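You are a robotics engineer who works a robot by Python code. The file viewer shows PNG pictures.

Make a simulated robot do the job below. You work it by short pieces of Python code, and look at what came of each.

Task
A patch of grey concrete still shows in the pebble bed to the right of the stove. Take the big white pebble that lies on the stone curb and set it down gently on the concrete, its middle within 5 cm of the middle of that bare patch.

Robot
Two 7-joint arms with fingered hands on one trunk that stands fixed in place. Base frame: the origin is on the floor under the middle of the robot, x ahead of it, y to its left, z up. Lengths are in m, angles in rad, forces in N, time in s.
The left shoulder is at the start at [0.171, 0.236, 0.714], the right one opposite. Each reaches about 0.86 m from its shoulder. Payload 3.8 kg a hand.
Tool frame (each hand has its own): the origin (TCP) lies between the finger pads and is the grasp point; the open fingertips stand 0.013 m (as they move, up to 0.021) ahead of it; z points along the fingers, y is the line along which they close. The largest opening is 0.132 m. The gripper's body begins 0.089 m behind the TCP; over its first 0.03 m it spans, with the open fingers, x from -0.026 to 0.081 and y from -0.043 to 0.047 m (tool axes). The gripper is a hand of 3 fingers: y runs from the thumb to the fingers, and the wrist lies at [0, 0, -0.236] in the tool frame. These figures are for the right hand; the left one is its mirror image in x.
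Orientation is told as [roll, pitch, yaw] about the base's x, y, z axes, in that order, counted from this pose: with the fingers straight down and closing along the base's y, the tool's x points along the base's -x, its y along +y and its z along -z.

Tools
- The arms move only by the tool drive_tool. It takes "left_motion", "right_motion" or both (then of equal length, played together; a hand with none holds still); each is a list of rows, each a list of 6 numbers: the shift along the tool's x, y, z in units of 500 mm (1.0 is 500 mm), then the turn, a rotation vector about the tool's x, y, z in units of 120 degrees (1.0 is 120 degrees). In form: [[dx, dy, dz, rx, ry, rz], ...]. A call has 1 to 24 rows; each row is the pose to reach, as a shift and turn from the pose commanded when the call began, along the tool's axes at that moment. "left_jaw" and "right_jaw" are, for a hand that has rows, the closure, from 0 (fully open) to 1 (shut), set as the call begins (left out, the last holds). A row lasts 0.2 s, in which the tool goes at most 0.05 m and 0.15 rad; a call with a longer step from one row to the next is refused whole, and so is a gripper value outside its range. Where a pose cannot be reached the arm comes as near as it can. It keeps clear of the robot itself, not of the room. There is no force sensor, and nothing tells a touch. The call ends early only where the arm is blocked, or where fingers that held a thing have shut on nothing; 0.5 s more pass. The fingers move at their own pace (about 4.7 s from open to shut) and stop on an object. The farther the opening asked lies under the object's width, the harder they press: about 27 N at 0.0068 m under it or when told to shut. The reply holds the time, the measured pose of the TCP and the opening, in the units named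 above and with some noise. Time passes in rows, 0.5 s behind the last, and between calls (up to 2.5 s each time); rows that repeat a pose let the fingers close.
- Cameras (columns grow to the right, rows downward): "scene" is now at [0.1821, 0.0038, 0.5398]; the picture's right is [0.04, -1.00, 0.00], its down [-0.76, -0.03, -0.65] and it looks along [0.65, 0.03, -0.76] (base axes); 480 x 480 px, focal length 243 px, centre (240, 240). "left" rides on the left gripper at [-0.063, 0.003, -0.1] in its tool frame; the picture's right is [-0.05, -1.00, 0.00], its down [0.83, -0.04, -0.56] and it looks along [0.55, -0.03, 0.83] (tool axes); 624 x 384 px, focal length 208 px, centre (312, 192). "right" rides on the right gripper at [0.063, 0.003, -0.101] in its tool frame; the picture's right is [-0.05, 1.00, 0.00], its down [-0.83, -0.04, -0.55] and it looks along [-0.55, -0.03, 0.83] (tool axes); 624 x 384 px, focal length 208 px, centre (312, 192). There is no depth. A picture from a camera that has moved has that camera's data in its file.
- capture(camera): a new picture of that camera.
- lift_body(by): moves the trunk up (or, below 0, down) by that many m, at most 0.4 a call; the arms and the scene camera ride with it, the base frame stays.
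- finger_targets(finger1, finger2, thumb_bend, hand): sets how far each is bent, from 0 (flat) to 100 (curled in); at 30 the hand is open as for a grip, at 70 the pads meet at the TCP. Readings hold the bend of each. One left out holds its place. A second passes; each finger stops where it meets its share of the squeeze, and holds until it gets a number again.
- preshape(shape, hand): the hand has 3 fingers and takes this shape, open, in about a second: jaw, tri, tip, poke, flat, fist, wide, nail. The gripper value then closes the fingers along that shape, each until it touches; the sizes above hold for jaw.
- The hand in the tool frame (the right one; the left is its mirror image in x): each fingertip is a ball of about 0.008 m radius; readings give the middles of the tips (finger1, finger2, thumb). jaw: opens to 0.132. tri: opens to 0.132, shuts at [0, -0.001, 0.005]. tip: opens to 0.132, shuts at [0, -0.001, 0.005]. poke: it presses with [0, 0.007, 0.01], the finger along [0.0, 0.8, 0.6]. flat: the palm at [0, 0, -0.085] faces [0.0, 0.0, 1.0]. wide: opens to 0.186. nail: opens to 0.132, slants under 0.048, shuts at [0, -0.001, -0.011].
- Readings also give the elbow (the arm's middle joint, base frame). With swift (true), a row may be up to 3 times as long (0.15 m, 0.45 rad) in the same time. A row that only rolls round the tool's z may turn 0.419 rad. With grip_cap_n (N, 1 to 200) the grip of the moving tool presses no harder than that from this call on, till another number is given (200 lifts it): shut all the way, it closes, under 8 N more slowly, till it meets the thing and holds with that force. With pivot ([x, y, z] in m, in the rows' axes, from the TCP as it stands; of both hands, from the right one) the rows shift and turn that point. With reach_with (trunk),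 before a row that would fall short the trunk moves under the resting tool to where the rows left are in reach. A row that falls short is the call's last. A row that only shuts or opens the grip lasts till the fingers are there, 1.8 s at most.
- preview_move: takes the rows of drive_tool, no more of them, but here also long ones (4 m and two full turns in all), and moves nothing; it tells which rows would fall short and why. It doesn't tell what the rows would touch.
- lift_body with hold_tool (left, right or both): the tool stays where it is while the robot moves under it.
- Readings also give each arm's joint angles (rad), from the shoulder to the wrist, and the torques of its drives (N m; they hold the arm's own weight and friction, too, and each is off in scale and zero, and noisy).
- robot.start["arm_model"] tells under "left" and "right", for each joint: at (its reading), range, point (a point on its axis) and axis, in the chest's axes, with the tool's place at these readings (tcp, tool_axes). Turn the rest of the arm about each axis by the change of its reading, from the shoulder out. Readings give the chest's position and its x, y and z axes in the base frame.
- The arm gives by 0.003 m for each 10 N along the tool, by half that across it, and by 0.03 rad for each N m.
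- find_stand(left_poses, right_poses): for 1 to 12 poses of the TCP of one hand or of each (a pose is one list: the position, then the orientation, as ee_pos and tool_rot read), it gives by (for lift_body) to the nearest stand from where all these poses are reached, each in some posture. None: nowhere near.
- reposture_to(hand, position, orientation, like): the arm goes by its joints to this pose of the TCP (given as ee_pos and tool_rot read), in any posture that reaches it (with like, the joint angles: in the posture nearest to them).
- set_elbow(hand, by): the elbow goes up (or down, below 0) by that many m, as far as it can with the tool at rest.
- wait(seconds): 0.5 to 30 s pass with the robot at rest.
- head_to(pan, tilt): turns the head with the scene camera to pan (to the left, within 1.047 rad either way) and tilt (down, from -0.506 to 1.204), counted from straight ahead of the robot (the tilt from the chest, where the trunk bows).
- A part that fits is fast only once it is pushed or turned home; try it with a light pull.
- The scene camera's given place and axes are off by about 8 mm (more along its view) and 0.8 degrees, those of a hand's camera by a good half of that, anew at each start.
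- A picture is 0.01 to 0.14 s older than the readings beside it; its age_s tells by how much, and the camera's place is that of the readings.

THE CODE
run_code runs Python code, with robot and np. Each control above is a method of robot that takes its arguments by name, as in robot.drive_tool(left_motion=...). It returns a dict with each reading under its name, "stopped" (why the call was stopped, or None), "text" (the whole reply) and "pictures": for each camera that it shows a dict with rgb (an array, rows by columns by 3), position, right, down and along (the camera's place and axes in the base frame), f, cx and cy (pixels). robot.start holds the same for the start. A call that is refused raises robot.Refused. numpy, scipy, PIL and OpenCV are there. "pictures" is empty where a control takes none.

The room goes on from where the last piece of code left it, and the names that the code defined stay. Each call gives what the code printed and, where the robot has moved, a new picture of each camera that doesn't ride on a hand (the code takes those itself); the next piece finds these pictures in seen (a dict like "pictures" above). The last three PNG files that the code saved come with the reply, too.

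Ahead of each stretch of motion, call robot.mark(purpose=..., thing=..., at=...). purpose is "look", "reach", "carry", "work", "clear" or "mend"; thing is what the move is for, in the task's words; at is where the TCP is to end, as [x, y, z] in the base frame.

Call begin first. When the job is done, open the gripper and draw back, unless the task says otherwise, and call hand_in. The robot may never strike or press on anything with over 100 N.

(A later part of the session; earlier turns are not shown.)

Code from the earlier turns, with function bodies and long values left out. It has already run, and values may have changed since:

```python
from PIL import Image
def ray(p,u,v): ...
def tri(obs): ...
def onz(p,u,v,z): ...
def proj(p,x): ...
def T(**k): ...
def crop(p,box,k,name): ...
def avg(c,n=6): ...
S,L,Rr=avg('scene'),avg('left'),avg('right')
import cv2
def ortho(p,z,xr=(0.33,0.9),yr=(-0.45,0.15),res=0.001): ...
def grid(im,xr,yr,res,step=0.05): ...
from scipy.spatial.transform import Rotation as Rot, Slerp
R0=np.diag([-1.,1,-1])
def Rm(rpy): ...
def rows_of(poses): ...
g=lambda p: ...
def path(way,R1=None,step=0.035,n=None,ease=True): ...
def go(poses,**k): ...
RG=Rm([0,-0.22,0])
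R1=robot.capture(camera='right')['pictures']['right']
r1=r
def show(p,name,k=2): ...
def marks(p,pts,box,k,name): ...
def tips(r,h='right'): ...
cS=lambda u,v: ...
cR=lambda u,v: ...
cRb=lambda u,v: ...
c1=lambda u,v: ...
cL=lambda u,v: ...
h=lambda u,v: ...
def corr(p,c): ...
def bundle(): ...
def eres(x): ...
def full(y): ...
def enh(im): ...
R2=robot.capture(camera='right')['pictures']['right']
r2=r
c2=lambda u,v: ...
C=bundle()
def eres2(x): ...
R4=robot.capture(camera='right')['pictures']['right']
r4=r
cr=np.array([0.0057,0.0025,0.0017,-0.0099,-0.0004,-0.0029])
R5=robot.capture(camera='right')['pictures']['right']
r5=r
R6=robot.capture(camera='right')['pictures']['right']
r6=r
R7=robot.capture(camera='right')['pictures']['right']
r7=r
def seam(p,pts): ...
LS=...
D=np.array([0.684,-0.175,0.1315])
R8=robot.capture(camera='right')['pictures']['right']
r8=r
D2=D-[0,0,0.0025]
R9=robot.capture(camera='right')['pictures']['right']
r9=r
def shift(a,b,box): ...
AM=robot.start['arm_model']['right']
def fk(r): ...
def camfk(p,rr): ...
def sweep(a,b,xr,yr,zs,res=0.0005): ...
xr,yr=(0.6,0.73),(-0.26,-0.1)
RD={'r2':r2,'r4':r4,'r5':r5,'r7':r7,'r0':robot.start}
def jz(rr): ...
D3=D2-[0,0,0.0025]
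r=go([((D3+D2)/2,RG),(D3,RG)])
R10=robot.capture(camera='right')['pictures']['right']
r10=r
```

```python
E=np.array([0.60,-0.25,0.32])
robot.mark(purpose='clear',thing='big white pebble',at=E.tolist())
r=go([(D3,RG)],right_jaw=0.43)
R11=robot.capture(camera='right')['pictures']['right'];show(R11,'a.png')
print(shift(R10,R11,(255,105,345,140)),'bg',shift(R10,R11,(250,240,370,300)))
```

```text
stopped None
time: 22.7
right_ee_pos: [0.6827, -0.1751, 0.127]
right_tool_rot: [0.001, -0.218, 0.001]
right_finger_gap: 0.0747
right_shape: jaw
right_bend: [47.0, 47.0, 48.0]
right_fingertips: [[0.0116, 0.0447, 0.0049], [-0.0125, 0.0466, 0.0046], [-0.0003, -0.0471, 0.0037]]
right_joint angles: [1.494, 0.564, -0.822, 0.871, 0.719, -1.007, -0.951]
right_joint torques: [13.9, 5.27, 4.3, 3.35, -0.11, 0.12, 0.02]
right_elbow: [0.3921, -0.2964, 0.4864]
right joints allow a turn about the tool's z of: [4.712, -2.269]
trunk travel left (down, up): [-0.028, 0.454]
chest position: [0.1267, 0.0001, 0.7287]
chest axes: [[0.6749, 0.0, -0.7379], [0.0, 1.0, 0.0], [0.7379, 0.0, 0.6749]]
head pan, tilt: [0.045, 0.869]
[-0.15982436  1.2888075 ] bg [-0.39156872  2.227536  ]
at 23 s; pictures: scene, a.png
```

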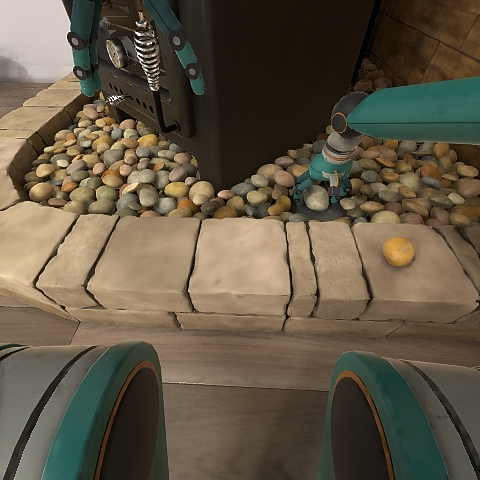

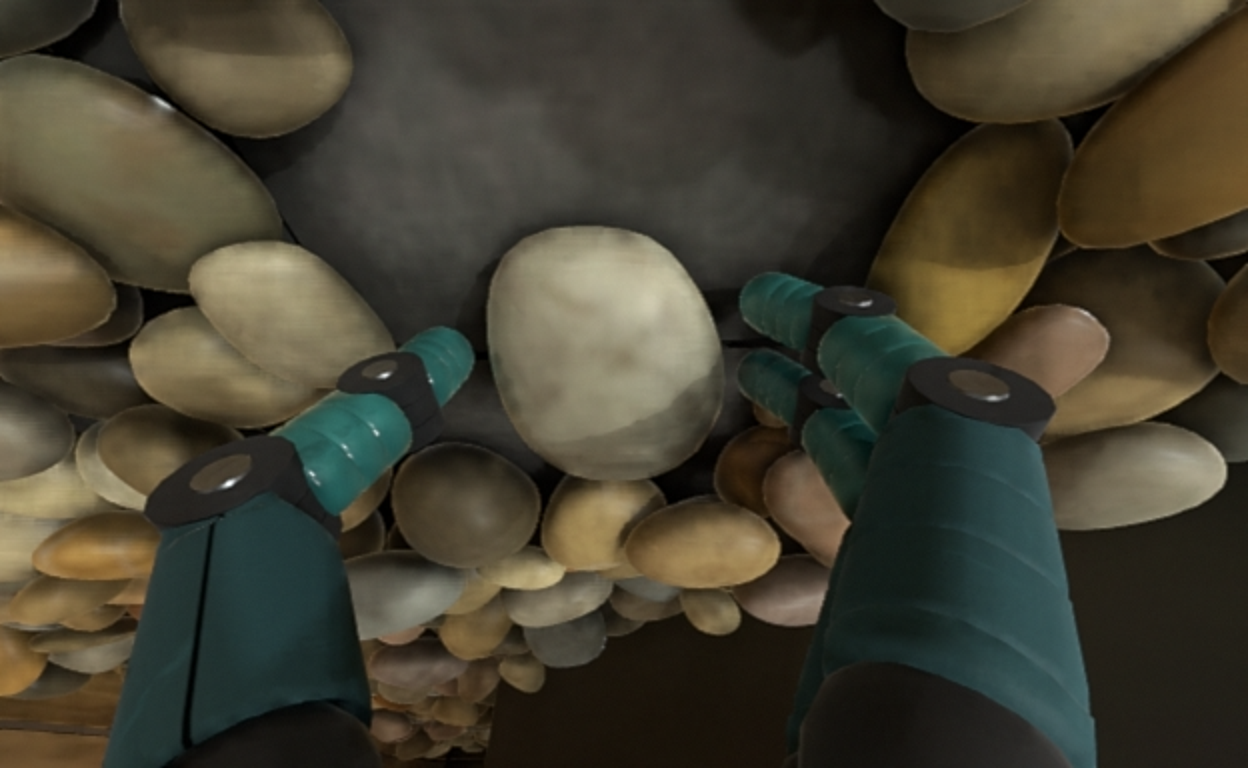

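```python
E=np.array([0.58,-0.21,0.32])
robot.mark(purpose='clear',thing='big white pebble',at=E.tolist())
r=go(path([D3+[-0.008,0,0.07]],n=4))
r=go(path([[0.65,-0.183,0.255],E],n=7),right_jaw=0.0)
R12=robot.capture(camera='right')['pictures']['right'];r12=r;show(R12,'a.png')
S12=robot.capture(camera='scene')['pictures']['scene'];show(S12,'b.png')
xr,yr=(0.54,0.84),(-0.33,-0.03)
cs=np.array([0.0021,-0.004,-0.0039,-0.0022,-0.0018,-0.0017])
Image.fromarray(np.hstack([grid(ortho(p,0.128,xr,yr,0.0006),xr,yr,0.0006) for p in (corr(R12,cr),corr(S12,cs),C['r'])])).save('c.png')
```

```text
stopped None
time: 24.0
right_ee_pos: [0.6762, -0.1749, 0.1978]
right_tool_rot: [0.001, -0.22, 0.0]
right_finger_gap: 0.0748
right_shape: jaw
right_bend: [47.0, 47.0, 48.0]
right_fingertips: [[0.0116, 0.0447, 0.0049], [-0.0125, 0.0466, 0.0046], [-0.0003, -0.0471, 0.0037]]
right_joint angles: [1.478, 0.721, -0.815, 1.229, 0.742, -1.213, -0.817]
right_joint torques: [13.78, 5.67, 5.58, 3.35, -0.14, 0.06, 0.03]
right_elbow: [0.3916, -0.3451, 0.5028]
right joints allow a turn about the tool's z of: [5.061, -2.443]
trunk travel left (down, up): [-0.028, 0.454]
chest position: [0.1268, 0.0001, 0.7284]
chest axes: [[0.6748, 0.0, -0.738], [0.0, 1.0, 0.0], [0.738, 0.0, 0.6748]]
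head pan, tilt: [0.045, 0.869]
stopped None
time: 25.8
right_ee_pos: [0.5817, -0.2109, 0.32]
right_tool_rot: [0.001, -0.22, 0.0]
right_finger_gap: 0.1302
right_shape: jaw
right_bend: [30.0, 30.0, 31.0]
right_fingertips: [[0.0118, 0.0735, 0.0058], [-0.0122, 0.0735, 0.005], [0.0001, -0.0746, 0.0039]]
right_joint angles: [1.319, 1.052, -0.667, 1.943, 0.85, -1.527, -0.574]
right_joint torques: [11.07, 7.35, 6.23, 2.73, -0.09, 0.01, -0.02]
right_elbow: [0.3464, -0.4451, 0.544]
right joints allow a turn about the tool's z of: [5.061, -2.618]
trunk travel left (down, up): [-0.028, 0.454]
chest position: [0.1268, 0.0001, 0.7284]
chest axes: [[0.6748, 0.0, -0.738], [0.0, 1.0, 0.0], [0.738, 0.0, 0.6748]]
head pan, tilt: [0.045, 0.869]
at 26 s; pictures: scene, a.png, b.png, c.png
```

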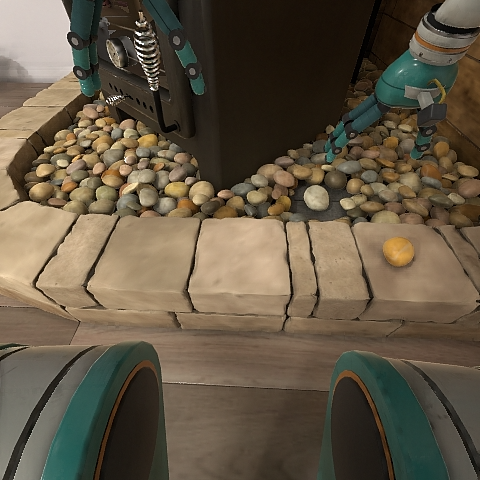

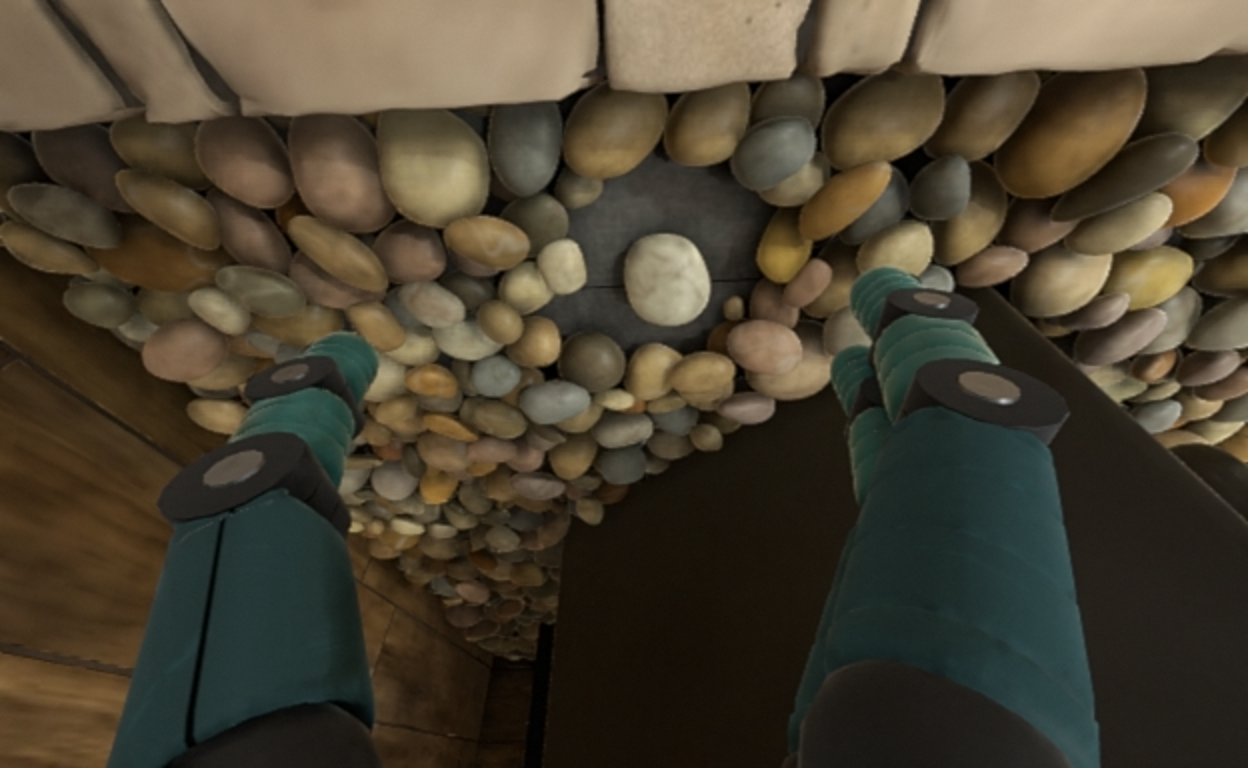

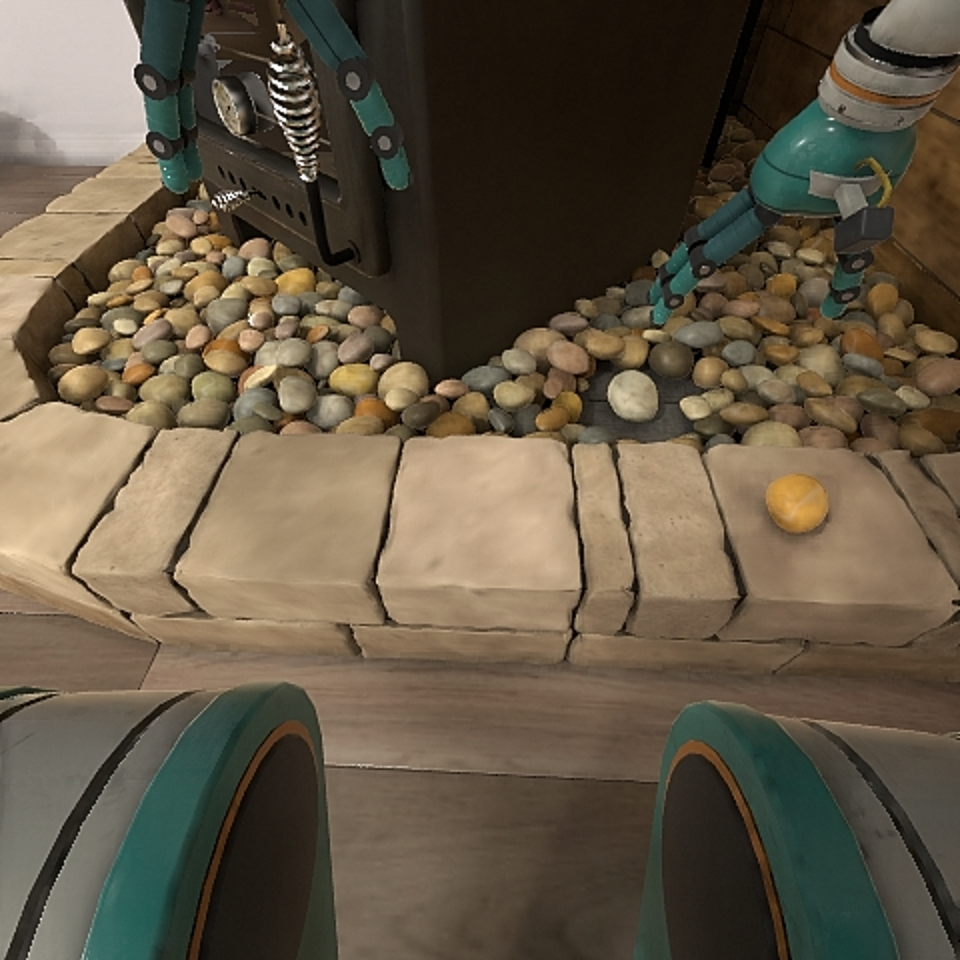

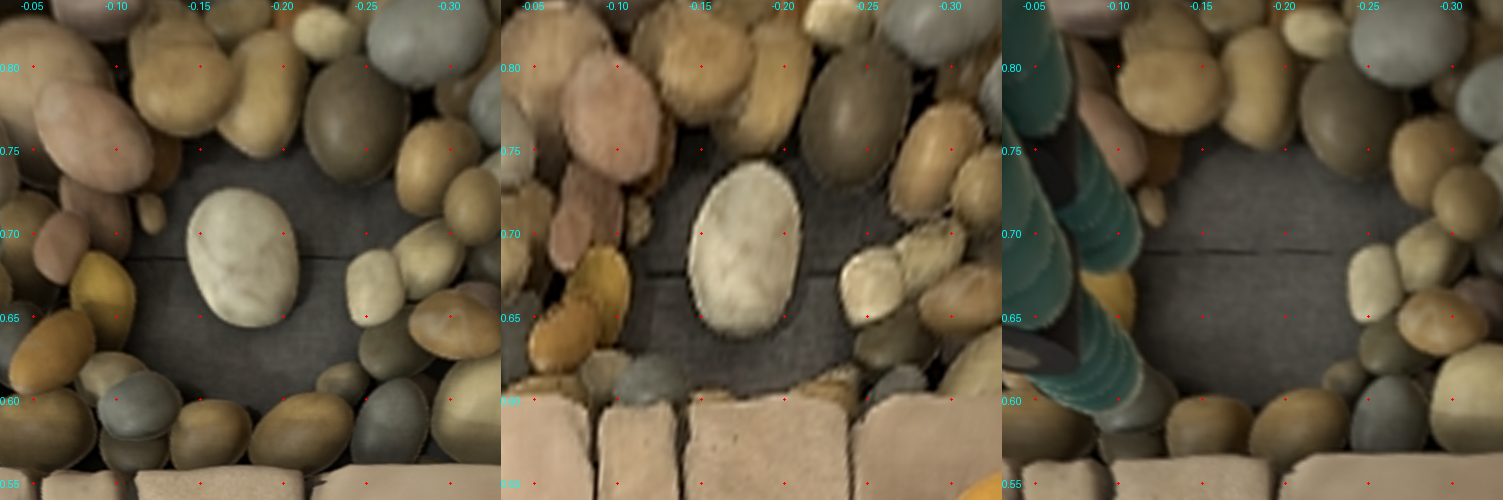

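Request:
hand_in()

```text
Handed in.
```

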